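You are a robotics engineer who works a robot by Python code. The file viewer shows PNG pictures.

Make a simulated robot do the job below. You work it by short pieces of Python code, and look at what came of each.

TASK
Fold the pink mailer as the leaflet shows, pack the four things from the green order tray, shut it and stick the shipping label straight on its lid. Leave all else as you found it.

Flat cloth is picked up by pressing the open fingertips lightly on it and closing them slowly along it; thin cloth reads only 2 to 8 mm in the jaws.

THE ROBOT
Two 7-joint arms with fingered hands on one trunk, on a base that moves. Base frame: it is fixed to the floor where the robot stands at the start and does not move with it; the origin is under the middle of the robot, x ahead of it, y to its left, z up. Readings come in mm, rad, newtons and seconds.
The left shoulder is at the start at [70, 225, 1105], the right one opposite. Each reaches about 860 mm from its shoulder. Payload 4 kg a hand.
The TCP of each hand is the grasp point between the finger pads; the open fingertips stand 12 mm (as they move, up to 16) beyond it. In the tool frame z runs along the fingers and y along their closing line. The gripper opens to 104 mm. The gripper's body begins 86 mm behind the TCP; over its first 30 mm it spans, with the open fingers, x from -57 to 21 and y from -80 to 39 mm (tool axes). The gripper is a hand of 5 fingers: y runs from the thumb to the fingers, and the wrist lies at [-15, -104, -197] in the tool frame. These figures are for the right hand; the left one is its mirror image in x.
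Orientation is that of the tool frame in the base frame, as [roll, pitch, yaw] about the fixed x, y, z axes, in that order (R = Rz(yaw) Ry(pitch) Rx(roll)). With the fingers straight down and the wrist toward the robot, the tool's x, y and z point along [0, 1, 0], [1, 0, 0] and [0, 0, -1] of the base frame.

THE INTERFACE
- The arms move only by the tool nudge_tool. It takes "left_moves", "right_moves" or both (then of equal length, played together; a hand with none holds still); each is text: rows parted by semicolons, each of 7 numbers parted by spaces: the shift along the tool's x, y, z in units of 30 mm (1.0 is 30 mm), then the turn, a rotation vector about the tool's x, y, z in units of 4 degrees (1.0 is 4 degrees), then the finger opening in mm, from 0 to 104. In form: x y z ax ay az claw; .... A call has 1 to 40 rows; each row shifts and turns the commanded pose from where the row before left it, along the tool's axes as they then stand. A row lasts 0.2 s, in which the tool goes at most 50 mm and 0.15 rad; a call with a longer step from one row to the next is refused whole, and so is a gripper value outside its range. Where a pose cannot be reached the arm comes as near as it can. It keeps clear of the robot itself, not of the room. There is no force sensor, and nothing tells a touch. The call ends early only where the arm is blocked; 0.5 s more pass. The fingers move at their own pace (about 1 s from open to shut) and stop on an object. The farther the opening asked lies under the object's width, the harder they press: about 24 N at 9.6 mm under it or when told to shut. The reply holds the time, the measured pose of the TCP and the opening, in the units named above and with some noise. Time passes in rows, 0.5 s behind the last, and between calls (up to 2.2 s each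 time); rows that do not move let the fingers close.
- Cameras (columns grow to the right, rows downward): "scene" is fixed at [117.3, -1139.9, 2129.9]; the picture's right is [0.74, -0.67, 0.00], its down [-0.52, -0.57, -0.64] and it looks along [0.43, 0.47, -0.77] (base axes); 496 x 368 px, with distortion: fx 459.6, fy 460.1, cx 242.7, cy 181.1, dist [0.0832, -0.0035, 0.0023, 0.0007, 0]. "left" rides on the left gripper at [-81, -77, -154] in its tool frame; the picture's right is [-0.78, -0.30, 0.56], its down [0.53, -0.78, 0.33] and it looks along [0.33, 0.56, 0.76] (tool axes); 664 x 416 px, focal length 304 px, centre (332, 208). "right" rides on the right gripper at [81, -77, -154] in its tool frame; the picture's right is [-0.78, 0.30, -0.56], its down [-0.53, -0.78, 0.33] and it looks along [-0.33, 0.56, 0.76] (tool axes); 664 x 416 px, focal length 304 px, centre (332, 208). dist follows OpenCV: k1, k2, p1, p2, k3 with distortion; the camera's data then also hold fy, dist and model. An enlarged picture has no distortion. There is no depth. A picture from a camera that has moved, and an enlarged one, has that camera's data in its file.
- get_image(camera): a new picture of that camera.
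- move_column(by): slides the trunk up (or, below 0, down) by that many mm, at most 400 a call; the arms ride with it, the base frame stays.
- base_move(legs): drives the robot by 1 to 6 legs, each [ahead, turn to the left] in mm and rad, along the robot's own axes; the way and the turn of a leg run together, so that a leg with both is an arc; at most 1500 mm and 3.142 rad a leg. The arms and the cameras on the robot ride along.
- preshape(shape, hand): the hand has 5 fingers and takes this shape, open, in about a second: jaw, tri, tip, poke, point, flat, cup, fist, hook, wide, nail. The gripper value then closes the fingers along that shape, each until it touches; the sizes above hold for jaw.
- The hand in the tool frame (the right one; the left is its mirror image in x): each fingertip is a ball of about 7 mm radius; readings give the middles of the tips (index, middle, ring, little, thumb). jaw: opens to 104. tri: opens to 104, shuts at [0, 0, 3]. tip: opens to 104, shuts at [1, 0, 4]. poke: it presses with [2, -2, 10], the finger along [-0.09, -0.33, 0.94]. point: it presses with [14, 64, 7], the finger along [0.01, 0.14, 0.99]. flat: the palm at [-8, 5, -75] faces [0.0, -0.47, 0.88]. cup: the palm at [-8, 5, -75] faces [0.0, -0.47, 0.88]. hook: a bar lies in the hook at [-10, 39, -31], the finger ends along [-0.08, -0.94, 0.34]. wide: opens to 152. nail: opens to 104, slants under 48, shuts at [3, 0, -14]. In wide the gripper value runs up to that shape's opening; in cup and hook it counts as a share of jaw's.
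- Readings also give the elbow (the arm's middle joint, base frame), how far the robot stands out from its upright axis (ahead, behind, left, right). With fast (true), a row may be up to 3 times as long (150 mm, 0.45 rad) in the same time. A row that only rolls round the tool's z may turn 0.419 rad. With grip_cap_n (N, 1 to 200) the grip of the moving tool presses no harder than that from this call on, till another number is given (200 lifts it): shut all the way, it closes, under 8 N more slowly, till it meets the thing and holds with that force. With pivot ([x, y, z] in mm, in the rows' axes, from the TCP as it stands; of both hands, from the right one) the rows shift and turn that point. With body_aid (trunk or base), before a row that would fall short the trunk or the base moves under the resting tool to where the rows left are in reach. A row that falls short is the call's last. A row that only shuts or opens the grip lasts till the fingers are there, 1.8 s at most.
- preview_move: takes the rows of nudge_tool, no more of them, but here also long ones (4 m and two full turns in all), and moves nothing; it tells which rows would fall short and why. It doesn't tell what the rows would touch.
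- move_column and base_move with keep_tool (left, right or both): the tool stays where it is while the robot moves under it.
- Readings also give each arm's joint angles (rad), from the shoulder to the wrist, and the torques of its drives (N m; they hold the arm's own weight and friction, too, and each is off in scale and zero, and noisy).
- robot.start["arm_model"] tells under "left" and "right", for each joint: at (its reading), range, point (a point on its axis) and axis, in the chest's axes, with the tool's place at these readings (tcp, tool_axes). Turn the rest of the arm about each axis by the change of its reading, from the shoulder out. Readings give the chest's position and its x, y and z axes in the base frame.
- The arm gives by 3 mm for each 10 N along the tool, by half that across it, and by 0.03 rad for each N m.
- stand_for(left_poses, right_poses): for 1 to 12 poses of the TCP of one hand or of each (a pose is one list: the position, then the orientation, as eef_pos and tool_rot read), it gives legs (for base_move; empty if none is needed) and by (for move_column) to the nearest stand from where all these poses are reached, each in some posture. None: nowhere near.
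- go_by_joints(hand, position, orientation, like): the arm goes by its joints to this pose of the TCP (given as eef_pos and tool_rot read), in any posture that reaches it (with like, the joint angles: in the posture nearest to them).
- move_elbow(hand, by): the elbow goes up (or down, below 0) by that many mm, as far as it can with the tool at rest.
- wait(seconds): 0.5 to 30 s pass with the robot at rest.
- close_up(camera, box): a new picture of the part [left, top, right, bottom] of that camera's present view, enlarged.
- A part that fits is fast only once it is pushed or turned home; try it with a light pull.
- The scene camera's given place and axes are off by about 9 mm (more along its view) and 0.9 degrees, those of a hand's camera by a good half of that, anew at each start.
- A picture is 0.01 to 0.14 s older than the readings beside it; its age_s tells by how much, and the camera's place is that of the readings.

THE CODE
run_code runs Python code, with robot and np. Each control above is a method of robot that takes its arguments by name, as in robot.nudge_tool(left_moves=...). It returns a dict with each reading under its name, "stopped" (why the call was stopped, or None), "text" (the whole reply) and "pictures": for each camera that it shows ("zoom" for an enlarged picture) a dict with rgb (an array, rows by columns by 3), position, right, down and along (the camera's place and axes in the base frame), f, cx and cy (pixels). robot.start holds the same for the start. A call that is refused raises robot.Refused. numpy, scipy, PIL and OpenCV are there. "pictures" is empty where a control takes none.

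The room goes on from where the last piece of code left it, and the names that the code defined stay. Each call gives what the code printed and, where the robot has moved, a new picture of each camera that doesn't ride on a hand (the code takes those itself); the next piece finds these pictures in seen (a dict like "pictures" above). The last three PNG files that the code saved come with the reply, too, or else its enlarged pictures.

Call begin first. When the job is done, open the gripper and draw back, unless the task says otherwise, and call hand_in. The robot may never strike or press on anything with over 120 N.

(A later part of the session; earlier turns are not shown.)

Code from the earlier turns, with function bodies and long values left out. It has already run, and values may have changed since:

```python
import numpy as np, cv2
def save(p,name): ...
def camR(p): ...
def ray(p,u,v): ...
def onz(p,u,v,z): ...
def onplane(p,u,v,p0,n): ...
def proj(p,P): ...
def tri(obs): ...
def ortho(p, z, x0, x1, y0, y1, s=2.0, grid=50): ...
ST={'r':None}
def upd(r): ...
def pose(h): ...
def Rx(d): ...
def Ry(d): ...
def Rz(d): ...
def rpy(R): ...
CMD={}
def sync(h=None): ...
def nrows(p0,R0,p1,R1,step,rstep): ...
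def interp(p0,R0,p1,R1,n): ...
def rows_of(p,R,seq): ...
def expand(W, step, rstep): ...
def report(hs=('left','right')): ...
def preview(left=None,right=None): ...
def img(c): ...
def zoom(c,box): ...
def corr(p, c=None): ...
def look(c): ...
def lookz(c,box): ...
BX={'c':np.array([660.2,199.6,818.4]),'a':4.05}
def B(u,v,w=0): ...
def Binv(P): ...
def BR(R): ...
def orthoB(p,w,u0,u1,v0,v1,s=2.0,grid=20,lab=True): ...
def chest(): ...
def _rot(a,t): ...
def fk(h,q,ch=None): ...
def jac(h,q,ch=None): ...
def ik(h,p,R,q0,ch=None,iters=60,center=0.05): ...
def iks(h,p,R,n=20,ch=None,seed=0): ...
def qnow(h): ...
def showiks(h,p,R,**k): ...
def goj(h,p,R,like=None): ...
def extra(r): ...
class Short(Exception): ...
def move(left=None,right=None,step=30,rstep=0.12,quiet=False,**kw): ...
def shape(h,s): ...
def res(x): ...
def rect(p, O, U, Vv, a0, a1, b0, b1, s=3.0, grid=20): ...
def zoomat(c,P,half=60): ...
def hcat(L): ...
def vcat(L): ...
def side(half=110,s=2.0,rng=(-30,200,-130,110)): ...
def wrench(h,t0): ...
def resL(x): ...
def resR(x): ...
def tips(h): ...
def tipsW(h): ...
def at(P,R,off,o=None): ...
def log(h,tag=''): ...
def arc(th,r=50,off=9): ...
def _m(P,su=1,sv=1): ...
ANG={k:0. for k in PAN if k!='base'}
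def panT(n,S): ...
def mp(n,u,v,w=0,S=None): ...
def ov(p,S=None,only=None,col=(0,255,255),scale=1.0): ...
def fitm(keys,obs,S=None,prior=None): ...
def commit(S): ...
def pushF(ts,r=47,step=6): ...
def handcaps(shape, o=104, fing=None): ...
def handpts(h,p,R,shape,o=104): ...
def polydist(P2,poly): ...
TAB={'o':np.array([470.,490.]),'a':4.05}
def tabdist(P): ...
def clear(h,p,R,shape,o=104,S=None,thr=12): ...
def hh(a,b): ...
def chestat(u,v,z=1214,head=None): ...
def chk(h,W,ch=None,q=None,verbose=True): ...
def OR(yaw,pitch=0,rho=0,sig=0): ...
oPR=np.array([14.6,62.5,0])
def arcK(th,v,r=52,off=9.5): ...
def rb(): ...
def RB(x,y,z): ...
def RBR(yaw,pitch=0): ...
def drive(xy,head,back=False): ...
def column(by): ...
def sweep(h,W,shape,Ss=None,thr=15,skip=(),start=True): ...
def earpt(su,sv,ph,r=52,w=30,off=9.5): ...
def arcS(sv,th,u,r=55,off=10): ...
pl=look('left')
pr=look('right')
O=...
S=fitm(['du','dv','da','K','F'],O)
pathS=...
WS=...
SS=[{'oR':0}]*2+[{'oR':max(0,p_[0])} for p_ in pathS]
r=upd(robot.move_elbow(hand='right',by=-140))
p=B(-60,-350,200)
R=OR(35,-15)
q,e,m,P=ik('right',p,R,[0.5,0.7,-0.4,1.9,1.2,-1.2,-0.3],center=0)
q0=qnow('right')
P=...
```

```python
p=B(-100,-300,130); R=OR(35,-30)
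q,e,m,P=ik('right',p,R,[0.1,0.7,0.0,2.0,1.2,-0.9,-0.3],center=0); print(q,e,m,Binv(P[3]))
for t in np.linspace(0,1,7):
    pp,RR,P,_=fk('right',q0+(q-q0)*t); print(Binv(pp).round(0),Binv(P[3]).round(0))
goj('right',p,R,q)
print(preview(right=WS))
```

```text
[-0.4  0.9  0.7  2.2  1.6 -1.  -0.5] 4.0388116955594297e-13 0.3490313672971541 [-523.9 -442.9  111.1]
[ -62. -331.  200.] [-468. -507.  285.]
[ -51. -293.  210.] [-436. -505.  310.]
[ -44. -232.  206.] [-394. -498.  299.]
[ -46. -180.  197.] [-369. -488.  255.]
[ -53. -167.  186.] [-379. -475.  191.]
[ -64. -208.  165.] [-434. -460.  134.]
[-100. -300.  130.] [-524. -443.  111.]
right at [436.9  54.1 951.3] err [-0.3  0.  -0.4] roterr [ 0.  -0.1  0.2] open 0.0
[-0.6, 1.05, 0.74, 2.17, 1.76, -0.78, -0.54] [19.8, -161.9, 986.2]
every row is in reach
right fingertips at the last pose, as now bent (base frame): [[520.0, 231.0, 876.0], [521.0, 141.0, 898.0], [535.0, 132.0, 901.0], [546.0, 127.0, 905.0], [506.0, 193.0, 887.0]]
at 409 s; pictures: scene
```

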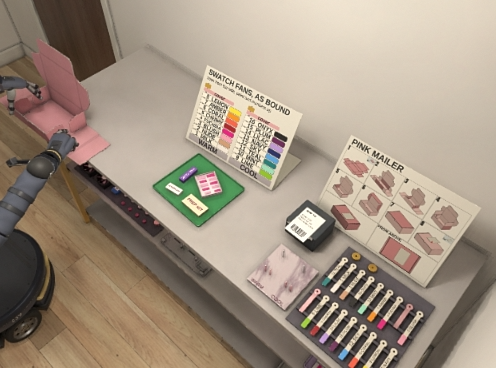

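```python
move(left=[(B(-60,-45,130),OR(0),104),(B(-60,-45,20),OR(0),104)],step=15,quiet=True); move(left=[(B(-60,-45,2),OR(0),104)],step=4)
print([hh((CMD['left'][0],CMD['left'][1],'jaw',104),(w[0],w[1],'point')) for w in WS])
sweep('right',WS[:2],'point')
move(right=WS[:3],step=15); move(right=WS[3:4],step=8); print(Binv(tipsW('right')[0]),qnow('right'))
pl=look('left'); pr=look('right'); save(hcat([ov(pl),ov(pr)]),'a.png')
```

```text
left at [450.3 311.9 832.2] err [0.6 0.  8.5] roterr [ 0.2 -1.7  0.2] open 101.7
['cam-f0_1:103', 'th0-f0_2:123', 'th2-f0_2:116', 'f0_1-f0_2:121', 'f0_1-f0_2:121', 'th0-f0_1:118', 'palm-f0_2:106', 'palm-f0_1:87', 'palm-f0_1:73', 'palm-f0_1:63']
0 
1 
right at [412.1 157.8 742.4] err [-0.8  0.7  1.6] roterr [-0.1 -0.1 -0. ] open 0.0
right at [455.1 161.1 740.8] err [ 0.5 -0.5  0. ] roterr [ 0.  -0.2 -0. ] open 0.0
[ -57.  -174.   -21.7] [-0.3  0.   0.4  1.6  2.3 -0.9 -2.1]
at 420 s; pictures: scene, a.png
```

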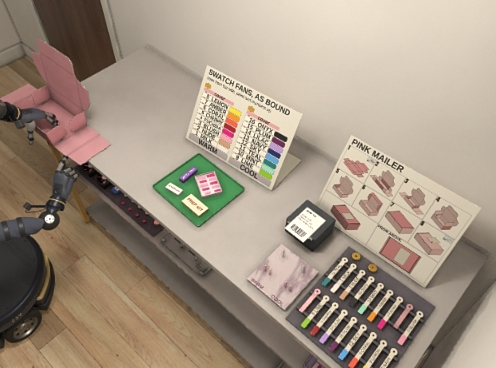

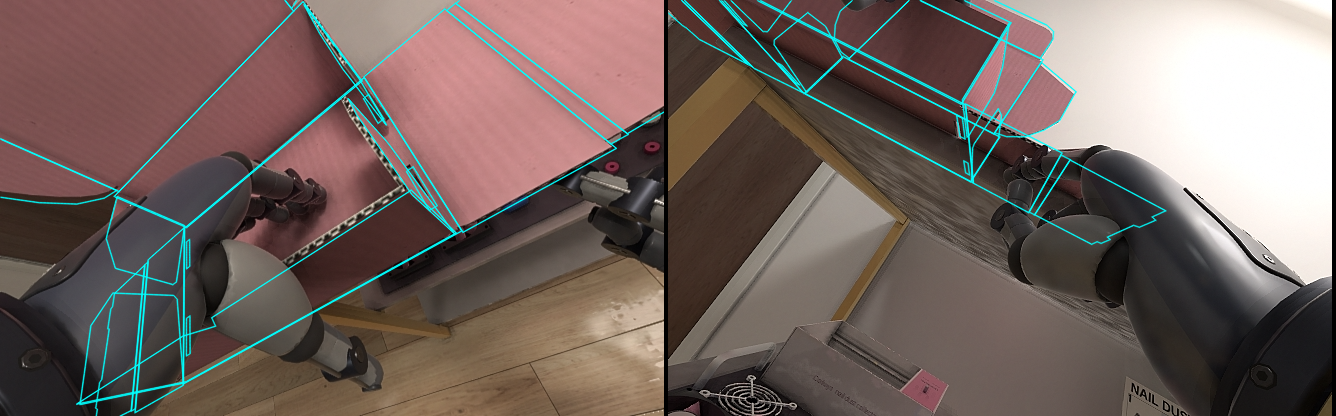

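```python
ANG['F']=88.
move(right=WS[4:7],step=6,rstep=0.06); log('left'); a=look('left')
move(right=WS[7:],step=6,rstep=0.06); log('left'); print(Binv(tipsW('right')[0]))
pl=look('left'); pr=look('right'); save(vcat([hcat([ov(a,{'oR':42}),ov(pl,{'oR':86})]),ov(pr,{'oR':86})]),'a.png')
```

```text
right at [454.2 153.3 800.3] err [0.6 0.5 1.2] roterr [-0.   0.  -0.2] open 0.0
 left err [ 0.1 -0.3  8.3] rot [ 0.3 -1.9  0. ] tq [9.13, 0.55, 2.78, 1.47, 1.17, 0.57, 0.03] open 103.2
right at [520.2 172.1 850.1] err [ 0.8 -0.3  1.2] roterr [-0.2 -0.1 -0.2] open 96.0
 left err [ 2.  -0.2  8.5] rot [ 0.1 -2.1  0.1] tq [8.55, 0.0, 2.58, 2.37, 1.47, 0.72, 0.06] open 103.2
[   2.3 -133.2   55.3]
at 427 s; pictures: scene, a.png
```

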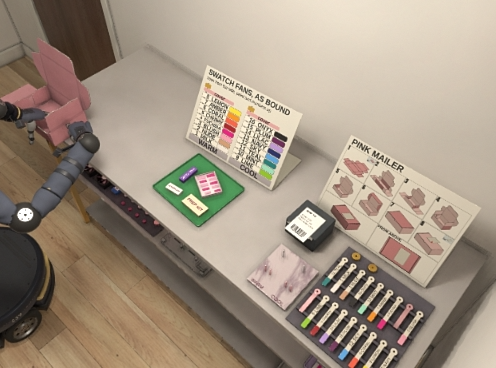

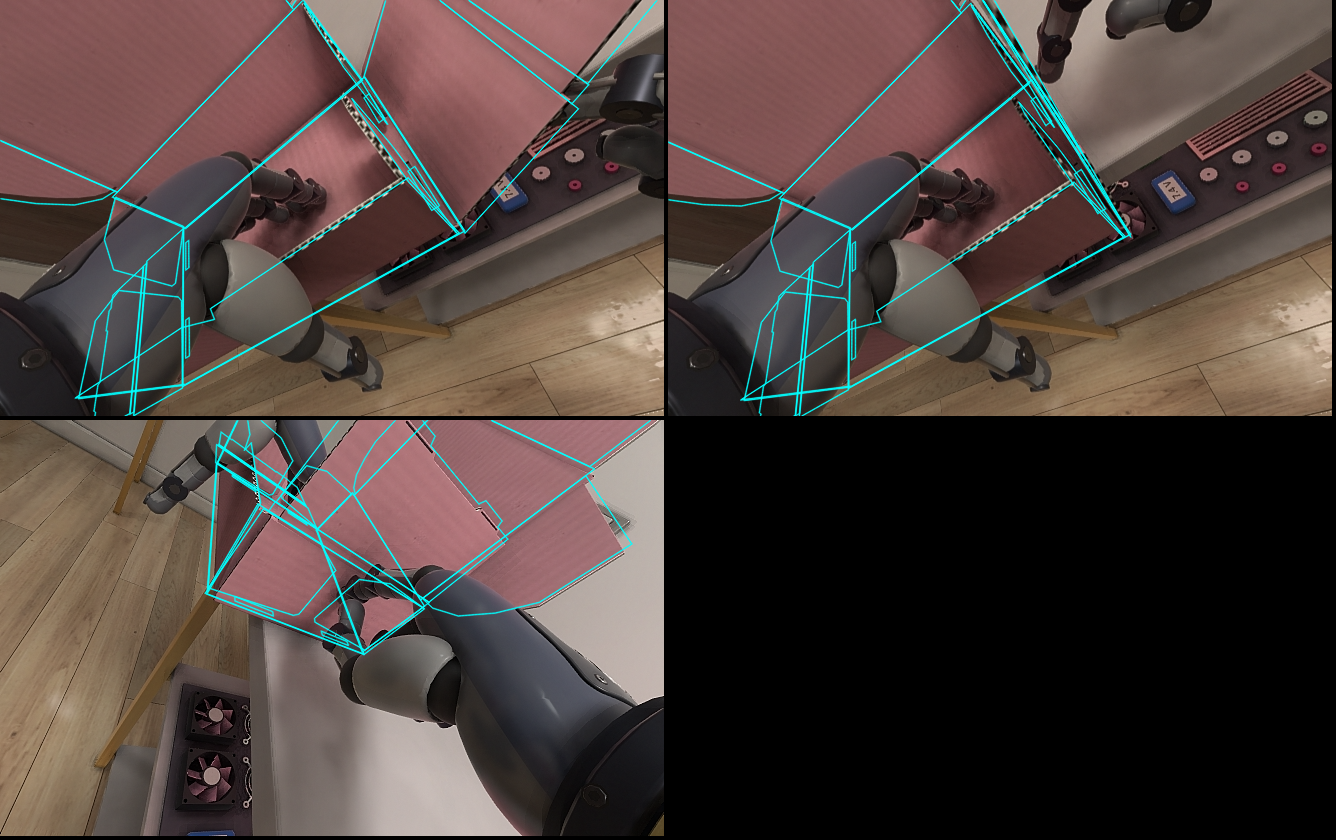

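```python
move(right=[at(arcS(-1,93,0),OR(70,-25),oPR)],step=2); robot.wait(seconds=1)
move(right=[WS[-2],at(arcS(-1,55,-10),OR(60,-35),oPR),at(arcS(-1,40,-30),OR(50,-42),oPR),at(B(-110,-190,30),OR(40,-42),oPR)],step=10)
pr=look('right'); pl=look('left')
move(left=[(B(-58,-45,130),OR(0),104),(B(-110,100,160),OR(-20,-10),104)],step=15)
pl2=look('left')
save(vcat([hcat([ov(pl,{'oR':52}),ov(pr,{'oR':52})]),ov(pl2,{'oR':52})]),'a.png')
```

```text
right at [520.1 175.8 850. ] err [ 1.2 -1.4  0.3] roterr [ 0.1 -0.3 -0. ] open 0.1
right at [396.7 119.2 809.6] err [ 2.8  0.5 -0.3] roterr [ 0.2 -0.3  0.3] open 0.0
left at [385.1 450.9 981.9] err [0.6 0.2 0.2] roterr [-0.2 -0.  -0.1] open 103.1
at 438 s; pictures: scene, a.png
```

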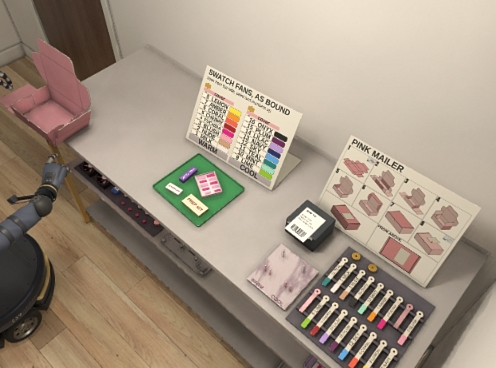

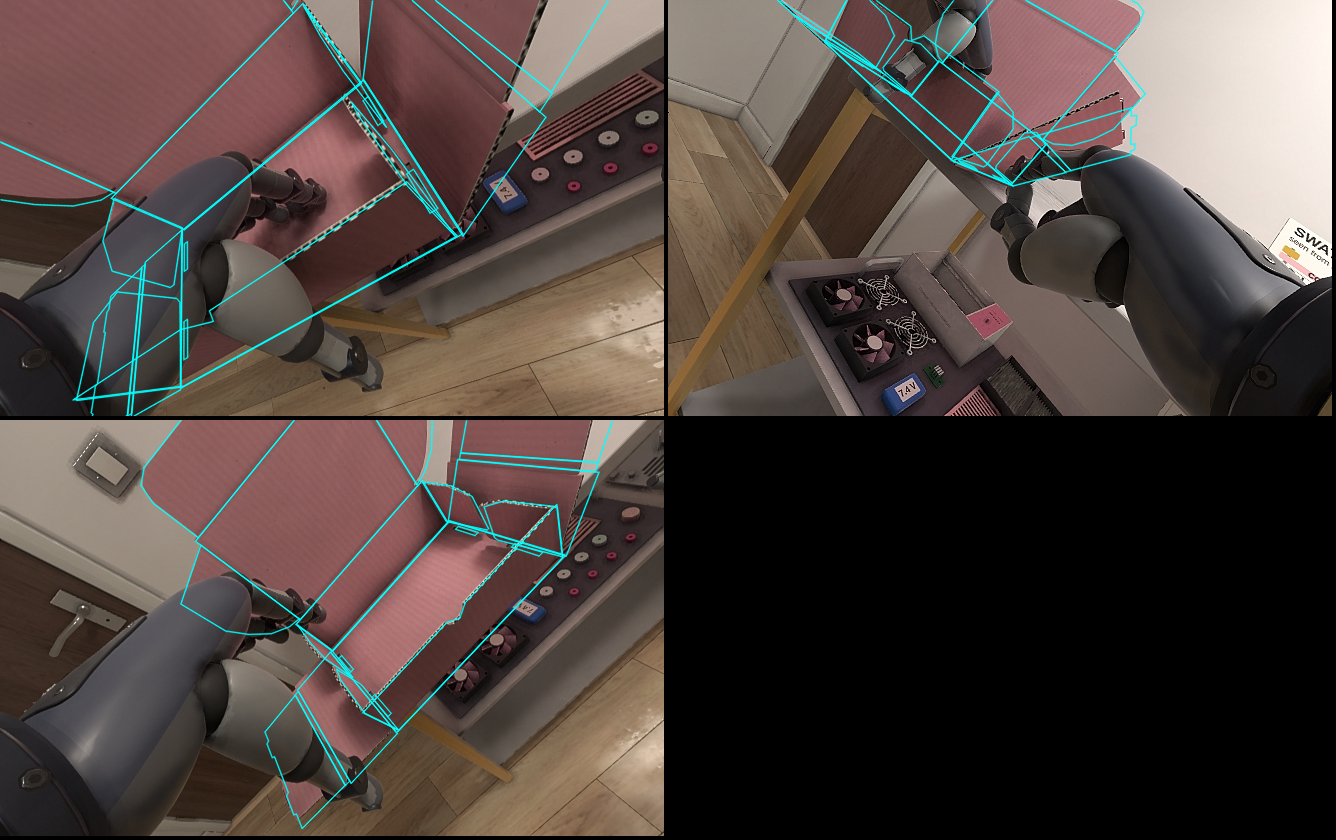

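```python
ANG['oR']=63.
move(right=[at(B(-130,-190,120),OR(30,-25),oPR),(B(-140,-130,170),OR(15,-10))],left=[(B(-150,240,150),OR(-45,-15),104)])
shape('right','jaw')
r=upd(robot.base_move(legs=[[100,0]])); extra(r); sync(); print(Binv(ST['r']['chest position']))
def jawpose(sv,F,T,u=-8,yaw=90):
    F=np.array(F,float);T=np.array(T,float); d=F-T; L=np.linalg.norm(d); pit=-np.degrees(np.arctan2(d[1],-d[0]))
    R=OR(-sv*yaw,pit); c=(F+T)/2
    return (B(u,sv*c[0],c[1])-R[:,2]*3,R,float(np.clip(L-15,0,104)))
def rollF(psi,r=48,off=9):
    a=np.radians((psi-90)/2); t=np.radians(psi)
    return np.array([121-7*np.sin(a),72.7+7*np.cos(a)])+r*np.array([np.cos(t),np.sin(t)])+off*np.array([np.sin(t),-np.cos(t)])
def sideF(th,r,off=10):
    t=np.radians(th); return np.array([121+r*np.cos(t)+off*np.sin(t),-1+r*np.sin(t)-off*np.cos(t)])
def TF(F,pit,L): return F+L*np.array([np.cos(np.radians(pit)),-np.sin(np.radians(pit))])
RAISE=[(0,np.array([310,40.]),45,70),(0,np.array([305,-28.]),70,70),(0,np.array([178,-26.]),78,70),(0,sideF(0,57),78,70),(25,sideF(25,56),75,65),(50,sideF(50,55),65,55),(72,sideF(72,55),55,45),(91,sideF(91,55),50,45)]
WA=[jawpose(1,F,TF(F,p,L),yaw=80) for th,F,p,L in RAISE]; SA=[{'oL':r_[0]} for r_ in RAISE]
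sweep('left',WA,'jaw',SA); chk('left',WA); print(preview(left=WA))
ROLL=[(55,55,sideF(53,122),TF(sideF(53,122),62,80)),(75,85,np.array([158,117.]),TF(np.array([158,117.]),62,95)),(90,111,rollF(111,46),(167,29)),(90,135,rollF(135,47),(148,31)),(90,160,rollF(160),(133,38)),(90,180,rollF(180),(129.5,40)),(90,205,rollF(205),(129.5,38)),(90,230,rollF(230),(129.5,33)),(90,250,rollF(250),(129.5,29)),(90,270,rollF(270),(129.5,25))]
def rollS(n): return [{'o'+n:o,'s'+n:(p-o)/2,'i'+n:(p-o)/2} for o,p,F,T in ROLL]
WB=[jawpose(1,F,T) for o,p,F,T in ROLL]
sweep('left',WB,'jaw',rollS('L'),start=False,thr=10); chk('left',WB); print([round(w[2]) for w in WB]); print(preview(left=WA+WB))
HR=(B(-60,-20,2),OR(0),104); print([hh((w[0],w[1],'jaw',w[2]),(HR[0],HR[1],'jaw',104)) for w in WB]); print(preview(right=[(B(-60,-20,130),OR(0)),HR]))
```

```text
NOTE: left hand out of reach, approached as far as the arm can: row 3 (row 3: joint 4 at its end (1 is at the shoulder); short by 20.0 mm and 0.052 rad)
STOPPED: None
left at [361.1 514.6 977.9] err [ 31.4 -71.    6.2] roterr [ 1.2  2.7 13.3] open 103.1
right at [372.4 116.5 873.3] err [ 13.9   1.5 -42. ] roterr [ 4.4 -5.1  4. ] open 0.0
Traceback (most recent call last):
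  File "code80", line 3, in <module>
    move(right=[at(B(-130,-190,120),OR(30,-25),oPR),(B(-140,-130,170),OR(15,-10))],left=[(B(-150,240,150),OR(-45,-15),104)])
    ~~~~^^^^^^^^^^^^^^^^^^^^^^^^^^^^^^^^^^^^^^^^^^^^^^^^^^^^^^^^^^^^^^^^^^^^^^^^^^^^^^^^^^^^^^^^^^^^^^^^^^^^^^^^^^^^^^^^^^^^
Short
at 440 s; pictures: scene
```

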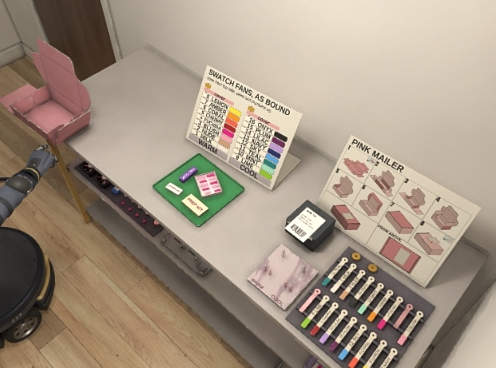

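```python
move(left=[(B(-30,290,130),OR(-70,-20),104)])
move(right=[(B(-150,-200,140),OR(20,-20)),(B(-100,-60,170),OR(5,-5))])
shape('right','jaw')
move(right=[(B(-60,-20,135),OR(0),104)])
r=upd(robot.base_move(legs=[[100,0]],keep_tool='both')); extra(r); sync(); print(Binv(ST['r']['chest position']),Binv(pose('left')[0]),Binv(pose('right')[0]))
def jawpose(sv,F,T,u=-8,yaw=90):
    F=np.array(F,float);T=np.array(T,float); d=F-T; L=np.linalg.norm(d); pit=-np.degrees(np.arctan2(d[1],-d[0]))
    R=OR(-sv*yaw,pit); c=(F+T)/2
    return (B(u,sv*c[0],c[1])-R[:,2]*3,R,float(np.clip(L-15,0,104)))
def rollF(psi,r=48,off=9):
    a=np.radians((psi-90)/2); t=np.radians(psi)
    return np.array([121-7*np.sin(a),72.7+7*np.cos(a)])+r*np.array([np.cos(t),np.sin(t)])+off*np.array([np.sin(t),-np.cos(t)])
def sideF(th,r,off=10):
    t=np.radians(th); return np.array([121+r*np.cos(t)+off*np.sin(t),-1+r*np.sin(t)-off*np.cos(t)])
def TF(F,pit,L): return F+L*np.array([np.cos(np.radians(pit)),-np.sin(np.radians(pit))])
RAISE=[(0,np.array([310,40.]),45,70),(0,np.array([305,-28.]),70,70),(0,np.array([178,-26.]),78,70),(0,sideF(0,57),78,70),(25,sideF(25,56),75,65),(50,sideF(50,55),65,55),(72,sideF(72,55),55,45),(91,sideF(91,55),50,45)]
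WA=[jawpose(1,F,TF(F,p,L),yaw=80) for th,F,p,L in RAISE]; SA=[{'oL':r_[0]} for r_ in RAISE]
sweep('left',WA,'jaw',SA); chk('left',WA); print(preview(left=WA))
ROLL=[(55,55,sideF(53,122),TF(sideF(53,122),62,80)),(75,85,np.array([158,117.]),TF(np.array([158,117.]),62,95)),(90,111,rollF(111,46),(167,29)),(90,135,rollF(135,47),(148,31)),(90,160,rollF(160),(133,38)),(90,180,rollF(180),(129.5,40)),(90,205,rollF(205),(129.5,38)),(90,230,rollF(230),(129.5,33)),(90,250,rollF(250),(129.5,29)),(90,270,rollF(270),(129.5,25))]
def rollS(n): return [{'o'+n:o,'s'+n:(p-o)/2,'i'+n:(p-o)/2} for o,p,F,T in ROLL]
WB=[jawpose(1,F,T) for o,p,F,T in ROLL]
sweep('left',WB,'jaw',rollS('L'),start=False,thr=10); chk('left',WB); print([round(w[2]) for w in WB]); print(preview(left=WA+WB))
HR=(B(-60,-20,2),OR(0),104); print([hh((w[0],w[1],'jaw',w[2]),(HR[0],HR[1],'jaw',104)) for w in WB]); print(preview(right=[(B(-60,-20,130),OR(0)),HR]))
```

```text
left at [446.  648.7 951.2] err [ 2.4  0.5 -0.5] roterr [-0.3  0.1  0.1] open 103.1
NOTE: right hand out of reach, approached as far as the arm can: row 2 (row 2: joint 4 at its end (1 is at the shoulder); short by 12.0 mm and 0.035 rad)
STOPPED: None
right at [375.5 126.7 905.8] err [ -36.  -166.   -85.9] roterr [  9.6 -20.4  23.7] open 0.0
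Traceback (most recent call last):
  File "code81", line 3, in <module>
    move(right=[(B(-150,-200,140),OR(20,-20)),(B(-100,-60,170),OR(5,-5))])
    ~~~~^^^^^^^^^^^^^^^^^^^^^^^^^^^^^^^^^^^^^^^^^^^^^^^^^^^^^^^^^^^^^^^^^^
Short
at 442 s; pictures: scene
```

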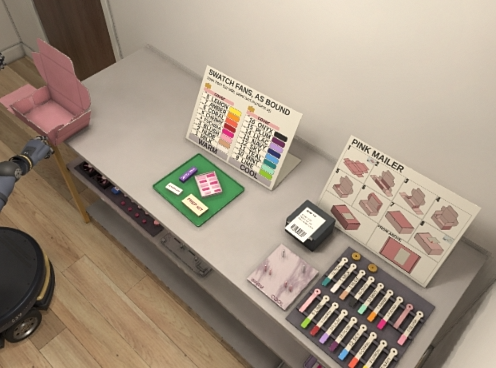

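```python
def go(left=None,right=None,**k):
    t=preview(left=left,right=right)
    if 'every row is in reach' not in t: print('PREVIEW:',t.split('\n')[0]); raise Short()
    return move(left=left,right=right,**k)
column(110)
go(right=[(B(-110,-120,170),OR(15,-10)),(B(-90,-40,160),OR(5,-5))])
shape('right','jaw')
go(right=[(B(-60,-20,135),OR(0),104)],left=[(B(-30,290,130),OR(-70,-20),104)])
r=upd(robot.base_move(legs=[[100,0]],keep_tool='both')); extra(r); sync()
r=upd(robot.move_column(by=-60,keep_tool='both')); extra(r); sync()
print(Binv(ST['r']['chest position']),Binv(pose('left')[0]),Binv(pose('right')[0]))
def jawpose(sv,F,T,u=-8,yaw=90):
    F=np.array(F,float);T=np.array(T,float); d=F-T; L=np.linalg.norm(d); pit=-np.degrees(np.arctan2(d[1],-d[0]))
    R=OR(-sv*yaw,pit); c=(F+T)/2
    return (B(u,sv*c[0],c[1])-R[:,2]*3,R,float(np.clip(L-15,0,104)))
def rollF(psi,r=48,off=9):
    a=np.radians((psi-90)/2); t=np.radians(psi)
    return np.array([121-7*np.sin(a),72.7+7*np.cos(a)])+r*np.array([np.cos(t),np.sin(t)])+off*np.array([np.sin(t),-np.cos(t)])
def sideF(th,r,off=10):
    t=np.radians(th); return np.array([121+r*np.cos(t)+off*np.sin(t),-1+r*np.sin(t)-off*np.cos(t)])
def TF(F,pit,L): return F+L*np.array([np.cos(np.radians(pit)),-np.sin(np.radians(pit))])
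RAISE=[(0,np.array([310,40.]),45,70),(0,np.array([305,-28.]),70,70),(0,np.array([178,-26.]),78,70),(0,sideF(0,57),78,70),(25,sideF(25,56),75,65),(50,sideF(50,55),65,55),(72,sideF(72,55),55,45),(91,sideF(91,55),50,45)]
WA=[jawpose(1,F,TF(F,p,L),yaw=80) for th,F,p,L in RAISE]; SA=[{'oL':r_[0]} for r_ in RAISE]
sweep('left',WA,'jaw',SA); chk('left',WA); print(preview(left=WA))
ROLL=[(55,55,sideF(53,122),TF(sideF(53,122),62,80)),(75,85,np.array([158,117.]),TF(np.array([158,117.]),62,95)),(90,111,rollF(111,46),(167,29)),(90,135,rollF(135,47),(148,31)),(90,160,rollF(160),(133,38)),(90,180,rollF(180),(129.5,40)),(90,205,rollF(205),(129.5,38)),(90,230,rollF(230),(129.5,33)),(90,250,rollF(250),(129.5,29)),(90,270,rollF(270),(129.5,25))]
def rollS(n): return [{'o'+n:o,'s'+n:(p-o)/2,'i'+n:(p-o)/2} for o,p,F,T in ROLL]
WB=[jawpose(1,F,T) for o,p,F,T in ROLL]
sweep('left',WB,'jaw',rollS('L'),start=False,thr=10); chk('left',WB); print([round(w[2]) for w in WB]); print(preview(left=WA+WB))
HR=(B(-60,-20,2),OR(0),104); print([hh((w[0],w[1],'jaw',w[2]),(HR[0],HR[1],'jaw',104)) for w in WB]); print(preview(right=[HR]))
```

```text
chest [-39.6, 352.6, 1230.6]
PREVIEW: right hand would fall short: row 1, 2 (row 1: joint 4 at its end (1 is at the shoulder); short by 112.0 mm and 0.384 rad; another posture of the arm reaches the last pose; with body_aid the robot looks for a place from which the rows are in reach)
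Traceback (most recent call last):
  File "code82", line 7, in <module>
    go(right=[(B(-110,-120,170),OR(15,-10)),(B(-90,-40,160),OR(5,-5))])
    ~~^^^^^^^^^^^^^^^^^^^^^^^^^^^^^^^^^^^^^^^^^^^^^^^^^^^^^^^^^^^^^^^^^
  File "code82", line 4, in go
    if 'every row is in reach' not in t: print('PREVIEW:',t.split('\n')[0]); raise Short()
                                                                             ^^^^^^^^^^^^^
Short
at 444 s; pictures: scene
```

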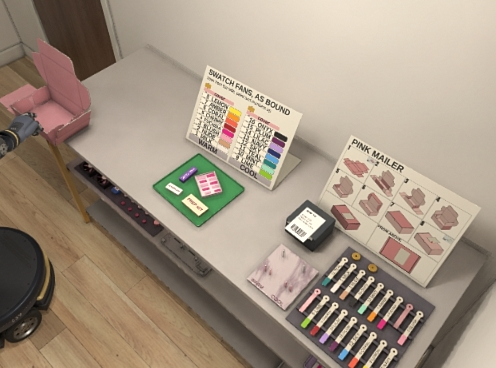

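```python
def wd(h,p,R):
    P=fk(h,qnow(h))[2]; w=np.array(p)+R@np.array([-15 if h=='right' else 15,-104,-197.]); return np.linalg.norm(w-P[1])
print(wd('right',*pose('right')),qnow('right'),Binv(pose('right')[0]))
W=[(B(-100,-200,200),OR(25,-15)),(B(-60,-100,180),OR(12,-5)),(B(-60,-20,135),OR(0))]
print([wd('right',*w) for w in W]); sweep('right',W,'jaw',thr=30); print(preview(right=W))
```

```text
238.96794994743962 [-0.9  1.1  0.7  2.5  1.1 -0.5  0.1] [-155.1 -222.4  193.1]
[np.float64(263.6637042099013), np.float64(300.10755823384574), np.float64(345.63427607253885)]
0 
1 
2 
every row is in reach
right fingertips at the last pose, as now bent (base frame): [[511.0, 359.0, 958.0], [443.0, 329.0, 1015.0], [442.0, 313.0, 1020.0], [443.0, 301.0, 1025.0], [478.0, 359.0, 985.0]]
at 444 s; pictures: scene
```

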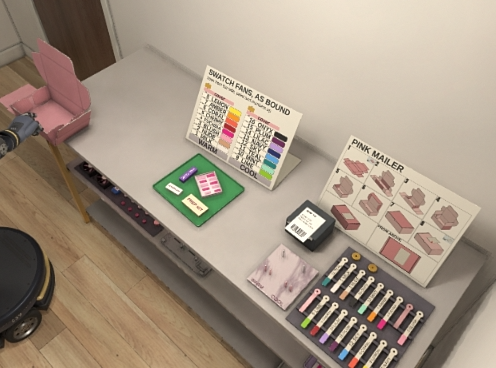

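```python
go(right=W)
shape('right','jaw')
go(left=[(B(-30,290,130),OR(-70,-20),104)])
r=upd(robot.base_move(legs=[[80,0]],keep_tool='both')); extra(r); sync()
r=upd(robot.move_column(by=-40,keep_tool='both')); extra(r); sync()
print(Binv(ST['r']['chest position']),Binv(pose('left')[0]),Binv(pose('right')[0]))
def jawpose(sv,F,T,u=-8,yaw=90):
    F=np.array(F,float);T=np.array(T,float); d=F-T; L=np.linalg.norm(d); pit=-np.degrees(np.arctan2(d[1],-d[0]))
    R=OR(-sv*yaw,pit); c=(F+T)/2
    return (B(u,sv*c[0],c[1])-R[:,2]*3,R,float(np.clip(L-15,0,104)))
def rollF(psi,r=48,off=9):
    a=np.radians((psi-90)/2); t=np.radians(psi)
    return np.array([121-7*np.sin(a),72.7+7*np.cos(a)])+r*np.array([np.cos(t),np.sin(t)])+off*np.array([np.sin(t),-np.cos(t)])
def sideF(th,r,off=10):
    t=np.radians(th); return np.array([121+r*np.cos(t)+off*np.sin(t),-1+r*np.sin(t)-off*np.cos(t)])
def TF(F,pit,L): return F+L*np.array([np.cos(np.radians(pit)),-np.sin(np.radians(pit))])
RAISE=[(0,np.array([310,40.]),45,70),(0,np.array([305,-28.]),70,70),(0,np.array([178,-26.]),78,70),(0,sideF(0,57),78,70),(25,sideF(25,56),75,65),(50,sideF(50,55),65,55),(72,sideF(72,55),55,45),(91,sideF(91,55),50,45)]
WA=[jawpose(1,F,TF(F,p,L),yaw=80) for th,F,p,L in RAISE]; SA=[{'oL':r_[0]} for r_ in RAISE]
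sweep('left',WA,'jaw',SA); chk('left',WA); print(preview(left=WA))
ROLL=[(55,55,sideF(53,122),TF(sideF(53,122),62,80)),(75,85,np.array([158,117.]),TF(np.array([158,117.]),62,95)),(90,111,rollF(111,46),(167,29)),(90,135,rollF(135,47),(148,31)),(90,160,rollF(160),(133,38)),(90,180,rollF(180),(129.5,40)),(90,205,rollF(205),(129.5,38)),(90,230,rollF(230),(129.5,33)),(90,250,rollF(250),(129.5,29)),(90,270,rollF(270),(129.5,25))]
def rollS(n): return [{'o'+n:o,'s'+n:(p-o)/2,'i'+n:(p-o)/2} for o,p,F,T in ROLL]
WB=[jawpose(1,F,T) for o,p,F,T in ROLL]
sweep('left',WB,'jaw',rollS('L'),start=False,thr=10); chk('left',WB); print([round(w[2]) for w in WB]); print(preview(left=WA+WB))
HR=(B(-60,-20,2),OR(0),104); print([hh((w[0],w[1],'jaw',w[2]),(HR[0],HR[1],'jaw',104)) for w in WB]); print(preview(right=[HR]))
```

```text
right at [449.6 338.  959.7] err [2.6 1.3 3. ] roterr [-0.2 -0.1 -0.2] open 0.0
right jaw 96.7 [[5.9, 58.7, 3.1], [-10.7, 53.1, 4.2], [-28.3, 50.6, 1.9], [-42.9, 45.0, -14.2], [2.2, -52.5, 3.9]]
left at [446.  649.2 951.9] err [2.4 1.  0.2] roterr [ 0.2 -0.2  0.2] open 103.1
[-462.4   48.7  372. ] [-28.4 291.7 131. ] [-58.3 -20.9 136.6]
0 
1 
2 iL/palm:-6 iL/f1_0:-2 iL/f0_0:-1 iL/f3_0:-1 iL/f3_1:-0 iL/f2_0:1 iL/f2_1:1 iL/f0_1:2 iL/f1_1:2
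3 iL/palm:-13 iL/f2_1:-9 iL/f3_1:-9 iL/f3_0:-9 sL/f0_1:-9 iL/f1_1:-9 iL/f1_0:-9 iL/f0_1:-8 sL/f1_1:-8
4 iL/palm:-11 iL/f0_0:-9 iL/f3_0:-9 iL/f1_0:-9 iL/f0_1:-9 iL/f2_0:-8 iL/f3_1:-8 iL/f1_1:-8 iL/f2_1:-8
5 iL/f0_0:0 oL/f0_1:0 sL/f0_1:0 iL/f0_1:0 oL/f0_2:1 oL/f1_1:2 iL/f1_0:2 sL/f1_1:2 iL/f1_1:2
6 oL/f0_2:0 oL/f0_1:1 oL/f1_2:2 sL/f0_1:3 oL/f1_1:3 iL/f0_1:4 sL/f1_1:5 iL/f0_0:6 iL/f1_1:7
7 oL/f0_2:0 oL/f1_2:3 oL/f0_1:3 eFL/f0_2:4 oL/f1_1:5 eKL/f1_2:5 sL/f0_1:7 eFL/f0_1:7 oL/f2_2:8
   [0.19, 0.74, -0.12, 1.26, 2.19, -1.51, -1.69] e 0.0 m 0.50 elbowB [-332.  496.  135.]
   [0.64, 0.42, 0.07, 0.06, 1.9, -2.01, -2.3] e 39.9 m 0.00 elbowB [-201.  412.  142.]
   [2.97, -0.4, -0.06, 0.03, 1.75, -2.01, -3.0] e 1860.0 m 0.00 elbowB [-361.  145.  674.]
   [2.97, -0.4, -0.11, 0.03, 1.69, -2.01, -3.0] e 1842.8 m 0.00 elbowB [-360.  144.  674.]
   [2.97, -0.4, -0.16, 0.03, 1.63, -2.01, -3.0] e 1814.8 m 0.00 elbowB [-360.  143.  673.]
   [2.97, -0.4, -0.25, 0.03, 1.54, -2.0, -3.0] e 1779.4 m 0.00 elbowB [-360.  141.  673.]
   [2.97, -0.4, -0.23, 0.03, 1.55, -1.96, -3.0] e 1761.0 m 0.00 elbowB [-360.  142.  673.]
   [2.97, -0.4, -0.22, 0.03, 1.56, -2.0, -3.0] e 1743.0 m 0.00 elbowB [-360.  142.  673.]
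every row is in reach
left fingertips at the last pose, as now bent (base frame): [[486.0, 468.0, 902.0], [503.0, 471.0, 903.0], [518.0, 478.0, 906.0], [528.0, 499.0, 916.0], [471.0, 542.0, 814.0]]
0 iL/f1_2:3 iL/f0_2:4 iL/f2_2:6 iL/f1_1:8 iL/f0_1:9
1 iL/f1_2:-1 iL/f0_2:0 iL/f2_2:3 iL/f1_1:7 iL/f0_1:8
2 iL/f1_2:-1 iL/f0_2:-0 iL/f2_2:3 iL/f1_1:7 iL/f0_1:7 iL/f2_1:10
3 iL/f1_2:-1 iL/f0_2:-0 iL/f2_2:2 oL/th2:3 iL/f1_1:6 iL/f0_1:6 eFL/th2:8 iL/f2_1:9
4 iL/f1_2:-1 oL/th2:-0 iL/f0_2:-0 iL/f2_2:2 eFL/th2:4 iL/f1_1:6 iL/f0_1:6 iL/f2_1:8 oL/th1:9
5 iL/f1_2:-1 oL/th2:-0 iL/f0_2:-0 iL/f2_2:2 eFL/th2:4 iL/f1_1:5 iL/f0_1:6 iL/f2_1:8 oL/th1:8
6 iL/f1_2:-1 oL/th2:-1 iL/f0_2:-0 iL/f2_2:2 eFL/th2:4 iL/f1_1:5 iL/f0_1:5 iL/f2_1:7 oL/th1:7
7 oL/th2:-1 iL/f1_2:-0 iL/f0_2:0 iL/f2_2:1 eFL/th2:4 iL/f1_1:5 iL/f0_1:5 iL/f3_2:5 iL/f2_1:6
8 oL/th2:-1 iL/f1_2:-0 iL/f0_2:0 iL/f2_2:0 iL/f3_2:0 eFL/th2:3 eFL/f0_2:4 iL/f1_1:4 iL/f0_1:4
   [0.27, 0.5, -0.16, 1.27, 2.25, -1.6, -1.64] e 0.0 m 0.41 elbowB [-301.  432.   97.]
   [0.25, 0.43, -0.14, 1.4, 2.18, -1.52, -1.55] e 0.0 m 0.48 elbowB [-303.  411.   85.]
   [0.25, 0.38, -0.18, 1.47, 2.1, -1.44, -1.5] e 0.0 m 0.57 elbowB [-302.  395.   78.]
   [0.25, 0.37, -0.23, 1.51, 2.04, -1.38, -1.47] e 0.0 m 0.62 elbowB [-299.  392.   78.]
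   [0.3, 0.43, -0.32, 1.6, 1.93, -1.29, -1.36] e 0.0 m 0.72 elbowB [-290.  406.   87.]
   [0.38, 0.51, -0.46, 1.69, 1.8, -1.2, -1.21] e 0.0 m 0.80 elbowB [-272.  429.  107.]
   [0.53, 0.6, -0.68, 1.76, 1.64, -1.14, -1.0] e 0.0 m 0.76 elbowB [-241.  452.  139.]
   [0.69, 0.64, -0.89, 1.78, 1.53, -1.13, -0.83] e 0.0 m 0.73 elbowB [-212.  462.  170.]
   [0.82, 0.66, -1.05, 1.79, 1.47, -1.13, -0.72] e 0.0 m 0.72 elbowB [-191.  465.  195.]
   [0.91, 0.67, -1.16, 1.79, 1.45, -1.12, -0.66] e 0.0 m 0.72 elbowB [-179.  468.  213.]
[65, 80, 96, 89, 72, 62, 52, 39, 25, 10]
every row is in reach
left fingertips at the last pose, as now bent (base frame): [[485.0, 420.0, 846.0], [502.0, 420.0, 845.0], [518.0, 422.0, 849.0], [533.0, 426.0, 868.0], [478.0, 536.0, 848.0]]
['f0_2-cam:169', 'f0_2-cam:132', 'f0_2-cam:107', 'f0_2-palm:89', 'f0_2-palm:68', 'f0_2-palm:58', 'f0_2-palm:58', 'f0_0-palm:62', 'f0_0-palm:67', 'palm-palm:70']
every row is in reach
right fingertips at the last pose, as now bent (base frame): [[505.0, 350.0, 822.0], [507.0, 333.0, 821.0], [510.0, 316.0, 825.0], [509.0, 301.0, 844.0], [389.0, 331.0, 823.0]]
at 454 s; pictures: scene
```

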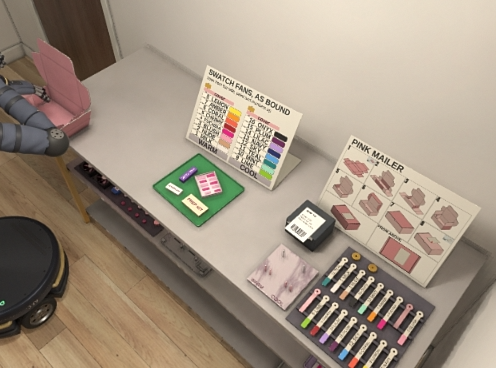

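```python
RAISE=[(0,np.array([270,70.]),40,70,-100,65),(0,np.array([250,-10.]),65,70,-125,55),(0,np.array([200,-38.]),78,70,-115,55),(0,np.array([180,-38.]),78,70,-40,55),(0,sideF(0,57),78,70,-40,55),(25,sideF(25,56),75,65,-35,58),(50,sideF(50,55),65,55,-25,65),(72,sideF(72,55),55,45,-15,75),(92,sideF(92,55),50,45,-10,85)]
WA=[jawpose(1,F,TF(F,p,L),u=u,yaw=y) for th,F,p,L,u,y in RAISE]; SA=[{'oL':r_[0]} for r_ in RAISE]
sweep('left',WA,'jaw',SA,thr=12); chk('left',WA); print(preview(left=WA))
```

```text
0 
1 iL/f2_2:11
2 
3 iL/palm:7 iL/f1_0:11
4 iL/palm:-12 iL/f2_1:-9 iL/f3_1:-9 iL/f3_0:-9 sL/f0_1:-9 iL/f1_1:-9 oL/f0_1:-8 iL/f1_0:-8 iL/f2_0:-7
5 iL/palm:-12 iL/f0_0:-10 sL/f0_0:-10 iL/f0_1:-9 sL/f0_1:-9 iL/f1_0:-9 iL/f1_1:-8 iL/f2_0:-7 iL/f3_0:-7
6 iL/f0_0:-2 iL/f0_1:-2 sL/f0_0:-2 sL/f0_1:-1 oL/f0_1:-1 oL/f0_2:0 iL/f1_0:2 iL/f1_1:3 oL/f0_0:3
7 oL/f0_2:-0 oL/f0_1:0 sL/f0_1:2 iL/f0_1:3 iL/f0_0:3 oL/f1_2:4 sL/f0_0:5 oL/f1_1:5 sL/f1_1:7
8 oL/f0_2:0 oL/f1_2:1 oL/f0_1:3 eFL/f0_2:3 eKL/f1_2:5 oL/f1_1:5 sL/f0_1:6 oL/f2_2:6 eFL/f0_1:7
   [-0.55, 1.22, -0.02, 1.96, 2.71, -0.73, -1.92] e 0.0 m 0.16 elbowB [-442.  583.  264.]
   [-0.4, 0.17, 0.38, 1.54, 2.15, -1.45, -1.94] e 0.0 m 0.55 elbowB [-503.  338.   66.]
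   [-0.27, 0.09, 0.26, 1.23, 2.26, -1.59, -2.19] e 0.0 m 0.41 elbowB [-463.  307.   50.]
   [-0.07, 0.06, 0.24, 1.09, 2.19, -1.54, -2.19] e 0.0 m 0.46 elbowB [-398.  299.   42.]
   [-0.12, 0.06, 0.23, 1.24, 2.2, -1.48, -2.11] e 0.0 m 0.46 elbowB [-415.  297.   43.]
   [-0.14, 0.09, 0.21, 1.38, 2.16, -1.4, -1.97] e 0.0 m 0.49 elbowB [-420.  308.   44.]
   [-0.11, 0.2, 0.12, 1.56, 2.03, -1.3, -1.73] e 0.0 m 0.60 elbowB [-410.  342.   49.]
   [0.02, 0.34, -0.03, 1.61, 1.93, -1.27, -1.53] e 0.0 m 0.73 elbowB [-369.  385.   61.]
   [0.18, 0.43, -0.2, 1.55, 1.95, -1.32, -1.47] e 0.0 m 0.69 elbowB [-322.  408.   79.]
every row is in reach
left fingertips at the last pose, as now bent (base frame): [[481.0, 467.0, 902.0], [498.0, 468.0, 903.0], [513.0, 474.0, 906.0], [526.0, 493.0, 916.0], [472.0, 542.0, 814.0]]
at 454 s; pictures: scene
```

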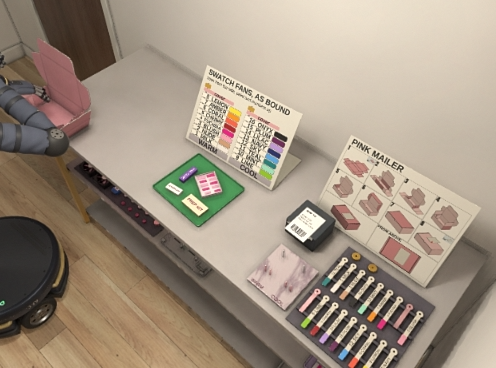

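```python
go(right=[(B(-60,40,120),OR(0),104),(B(-60,40,20),OR(0),104)],step=15,quiet=True); move(right=[(B(-60,40,2),OR(0),104)],step=4)
go(left=WA[:4],step=18,grip_cap_n=200); log('right'); print(qnow('left'),Binv(tipsW('left')))
a=look('right')
move(left=WA[4:7],step=6,rstep=0.06); b=look('right'); log('right')
move(left=WA[7:],step=6,rstep=0.06); log('right'); print(Binv(tipsW('left')))
pl=look('left'); pr=look('right'); save(vcat([hcat([ov(a),ov(b,{'oL':52})]),hcat([ov(pl,{'oL':90}),ov(pr,{'oL':90})])]),'a.png')
```

```text
right at [441.6 397.7 831.8] err [1.  1.3 8.1] roterr [ 0.1 -1.7 -0. ] open 97.8
left at [443.1 547.1 751.5] err [ 0.3 -0.1  1.4] roterr [ 0.1 -0.3  0.2] open 54.5
 right err [3.6 2.6 8.7] rot [ 0.2 -2.1 -0. ] tq [4.67, 1.24, 1.05, 1.64, 1.66, 0.3, -0.14] open 99.1
[-0.1  0.2 -0.   1.1  2.5 -1.4 -2.3] [[ -40.   176.4  -37.9]
 [ -26.2  186.2  -36.3]
 [ -14.5  199.6  -34.4]
 [  -9.7  216.3  -31.7]
 [ -43.2  193.4 -105. ]]
left at [459.8 535.7 833.3] err [ 0.3 -1.6  0.6] roterr [ 0.  -0.3  0.4] open 39.1
 right err [4.  2.7 8.7] rot [ 0.2 -2.1 -0. ] tq [4.73, 0.97, 0.87, 1.91, 1.75, 0.2, -0.13] open 99.0
left at [478.3 508.1 861.2] err [-0.5  1.2  0.5] roterr [-0.  -0.2  0.4] open 29.8
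 right err [3.8 2.9 8.6] rot [ 0.2 -2.1 -0.1] tq [4.59, 0.88, 1.05, 2.14, 1.67, 0.4, -0.09] open 99.0
[[-15.  130.2  52.3]
 [  2.  131.8  53.8]
 [ 18.9 133.9  56.7]
 [ 33.1 143.9  66.5]
 [-11.5 159.3  20.1]]
at 472 s; pictures: scene, a.png
```

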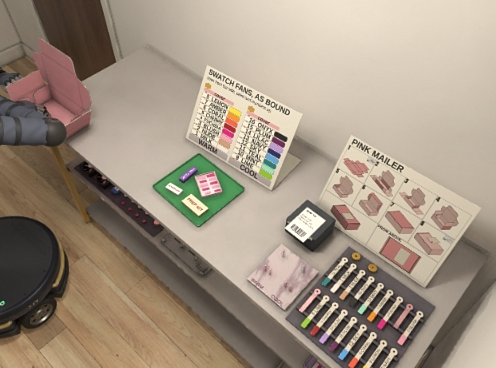

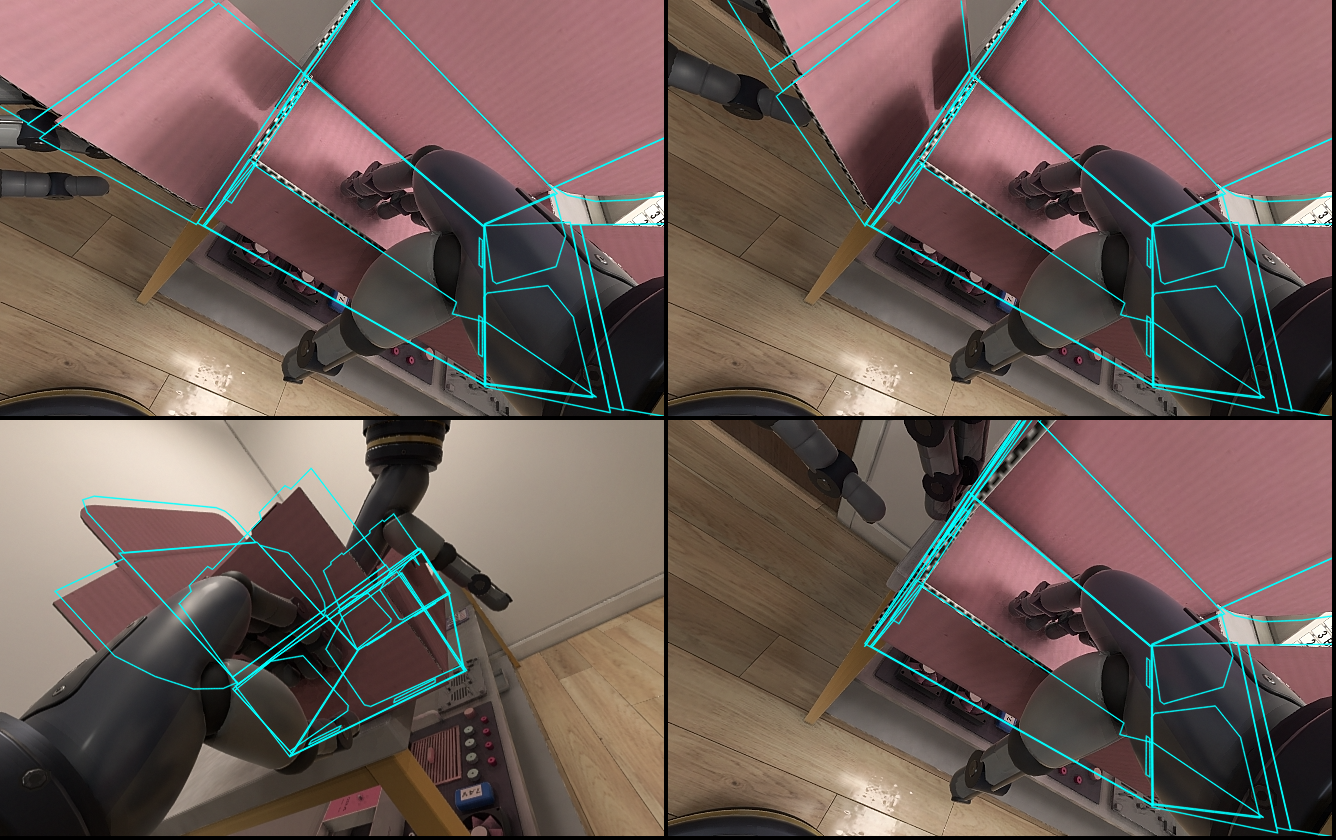

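```python
back=[WA[-2],jawpose(1,sideF(52,56),TF(sideF(52,56),62,55),u=-12,yaw=82),jawpose(1,sideF(48,122),TF(sideF(48,122),62,80),u=-6)]
go(left=back,step=8)
move(right=[(B(-60,40,25),OR(0),104),(B(-60,-22,25),OR(0),104)],step=10,quiet=True); move(right=[(B(-60,-22,2),OR(0),104)],step=4)
pl=look('left'); pr=look('right'); save(hcat([ov(pl,{'oL':63}),ov(pr,{'oL':63})]),'a.png')
za=lookz('right',[60,0,400,212]); save(ov(za,{'oL':63},scale=1.6),'b.png')
```

```text
left at [472.7 593.1 869.5] err [-1.1  0.5 -1.3] roterr [ 0.1 -0.3  0.2] open 64.3
right at [448.7 335.2 832.3] err [1.5 0.5 8.6] roterr [ 0.1 -1.5 -0.2] open 102.6
at 480 s; pictures: scene, a.png, b.png
```

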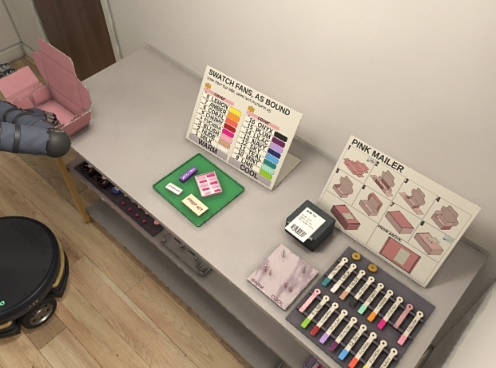

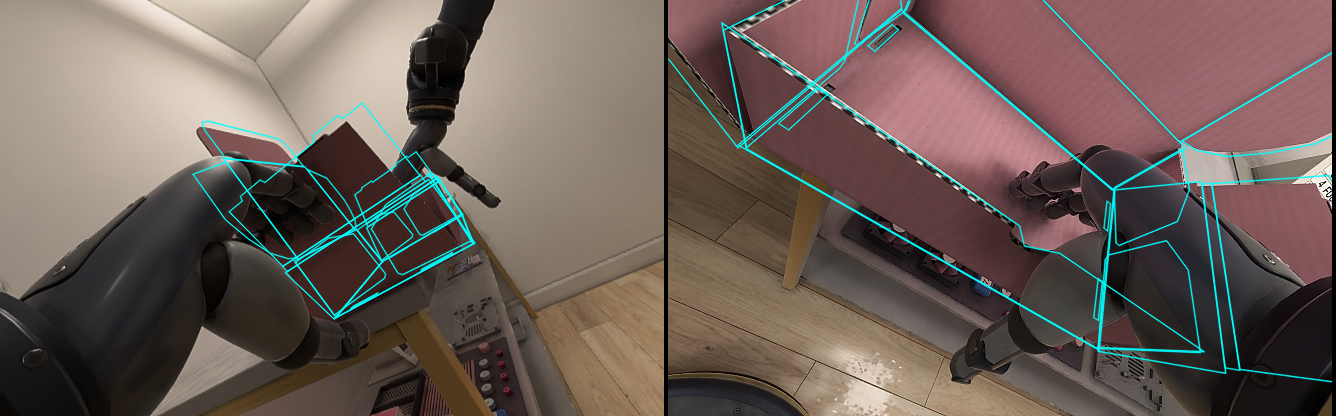

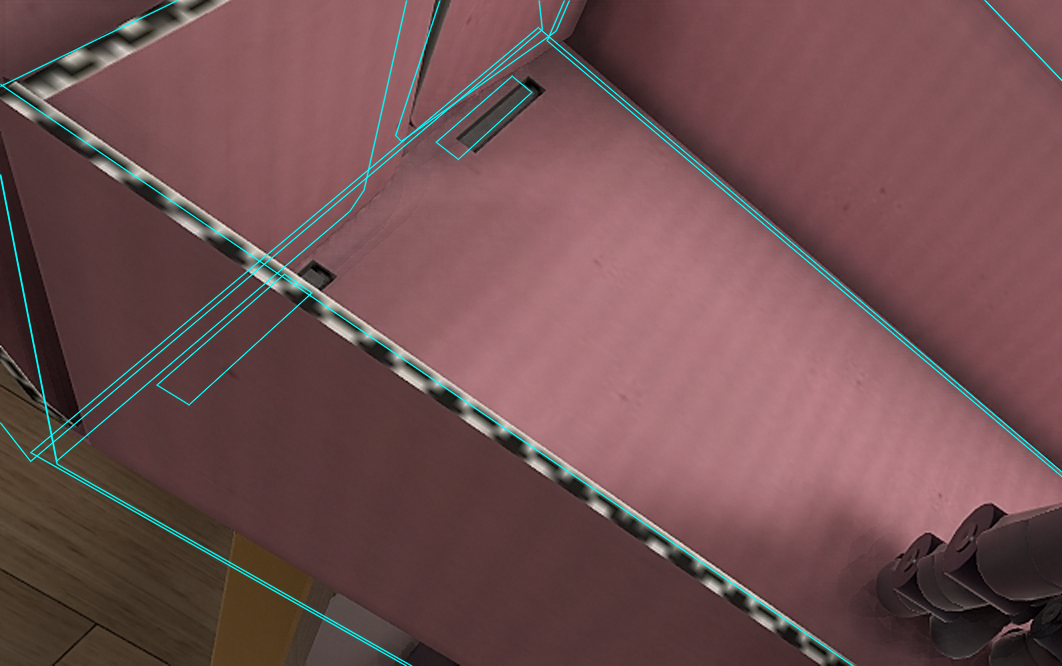

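```python
O=[(za,'base',(41,114.5),(312.5,71.3)),(za,'base',(-25,114.5),(203,167.5)),(za,'base',(-78,119),(53,270)),(za,'F',(-149.5,118),(12,56)),(pl,'iL',(-72,272.5),(348,122)),(pr,'K',(150,-118),(515,147)),(pl,'base',(-78,121),(470,238))]
S=fitm(['du','dv','da','F','oL'],O,{'oL':63},prior={'da':1.0}); commit(S)
ROLL[0]=(58,58,sideF(55,122),TF(sideF(55,122),62,80))
WB=[jawpose(1,F,T) for o,p,F,T in ROLL]; SB=rollS('L')
move(left=WB[:3],step=5,rstep=0.05); log('right'); a=look('right'); a2=look('left')
move(left=WB[3:5],step=5,rstep=0.05); log('right'); print(Binv(tipsW('left')))
b=look('right'); b2=look('left'); save(vcat([hcat([ov(a2,SB[2]),ov(a,SB[2])]),hcat([ov(b2,SB[4]),ov(b,SB[4])])]),'a.png')
```

```text
{'du': 5.2, 'dv': -1.8, 'da': -0.4, 'F': 84.6, 'oL': 51.8} res mm [ 2.1 -1.1  0.4  0.5 -1.   2.  -1.4 -2.2  5.7 -1.3  3.5 -0.6 -2.4  7.3]
left at [488.9 501.3 899.8] err [ 1.2 -0.9 -0.8] roterr [-0.5 -0.   0. ] open 97.3
 right err [2.2 1.8 8.2] rot [ 0.1 -1.9 -0.1] tq [4.68, 2.36, 1.16, 1.79, 1.45, 0.37, -0.16] open 103.8
left at [492.5 466.3 894.6] err [ 1.2 -0.4  0.3] roterr [-0.4 -0.2 -0. ] open 73.4
 right err [ 2.8 -0.4  8.1] rot [ 0.3 -2.1 -0.2] tq [4.41, 1.7, 0.67, 2.47, 1.62, 0.54, -0.12] open 103.7
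[[-13.   74.5 103.9]
 [  3.6  74.6 104.2]
 [ 19.7  76.8 105.7]
 [ 35.6  86.5 116.2]
 [ -7.2 136.2  35. ]]
at 487 s; pictures: scene, a.png
```

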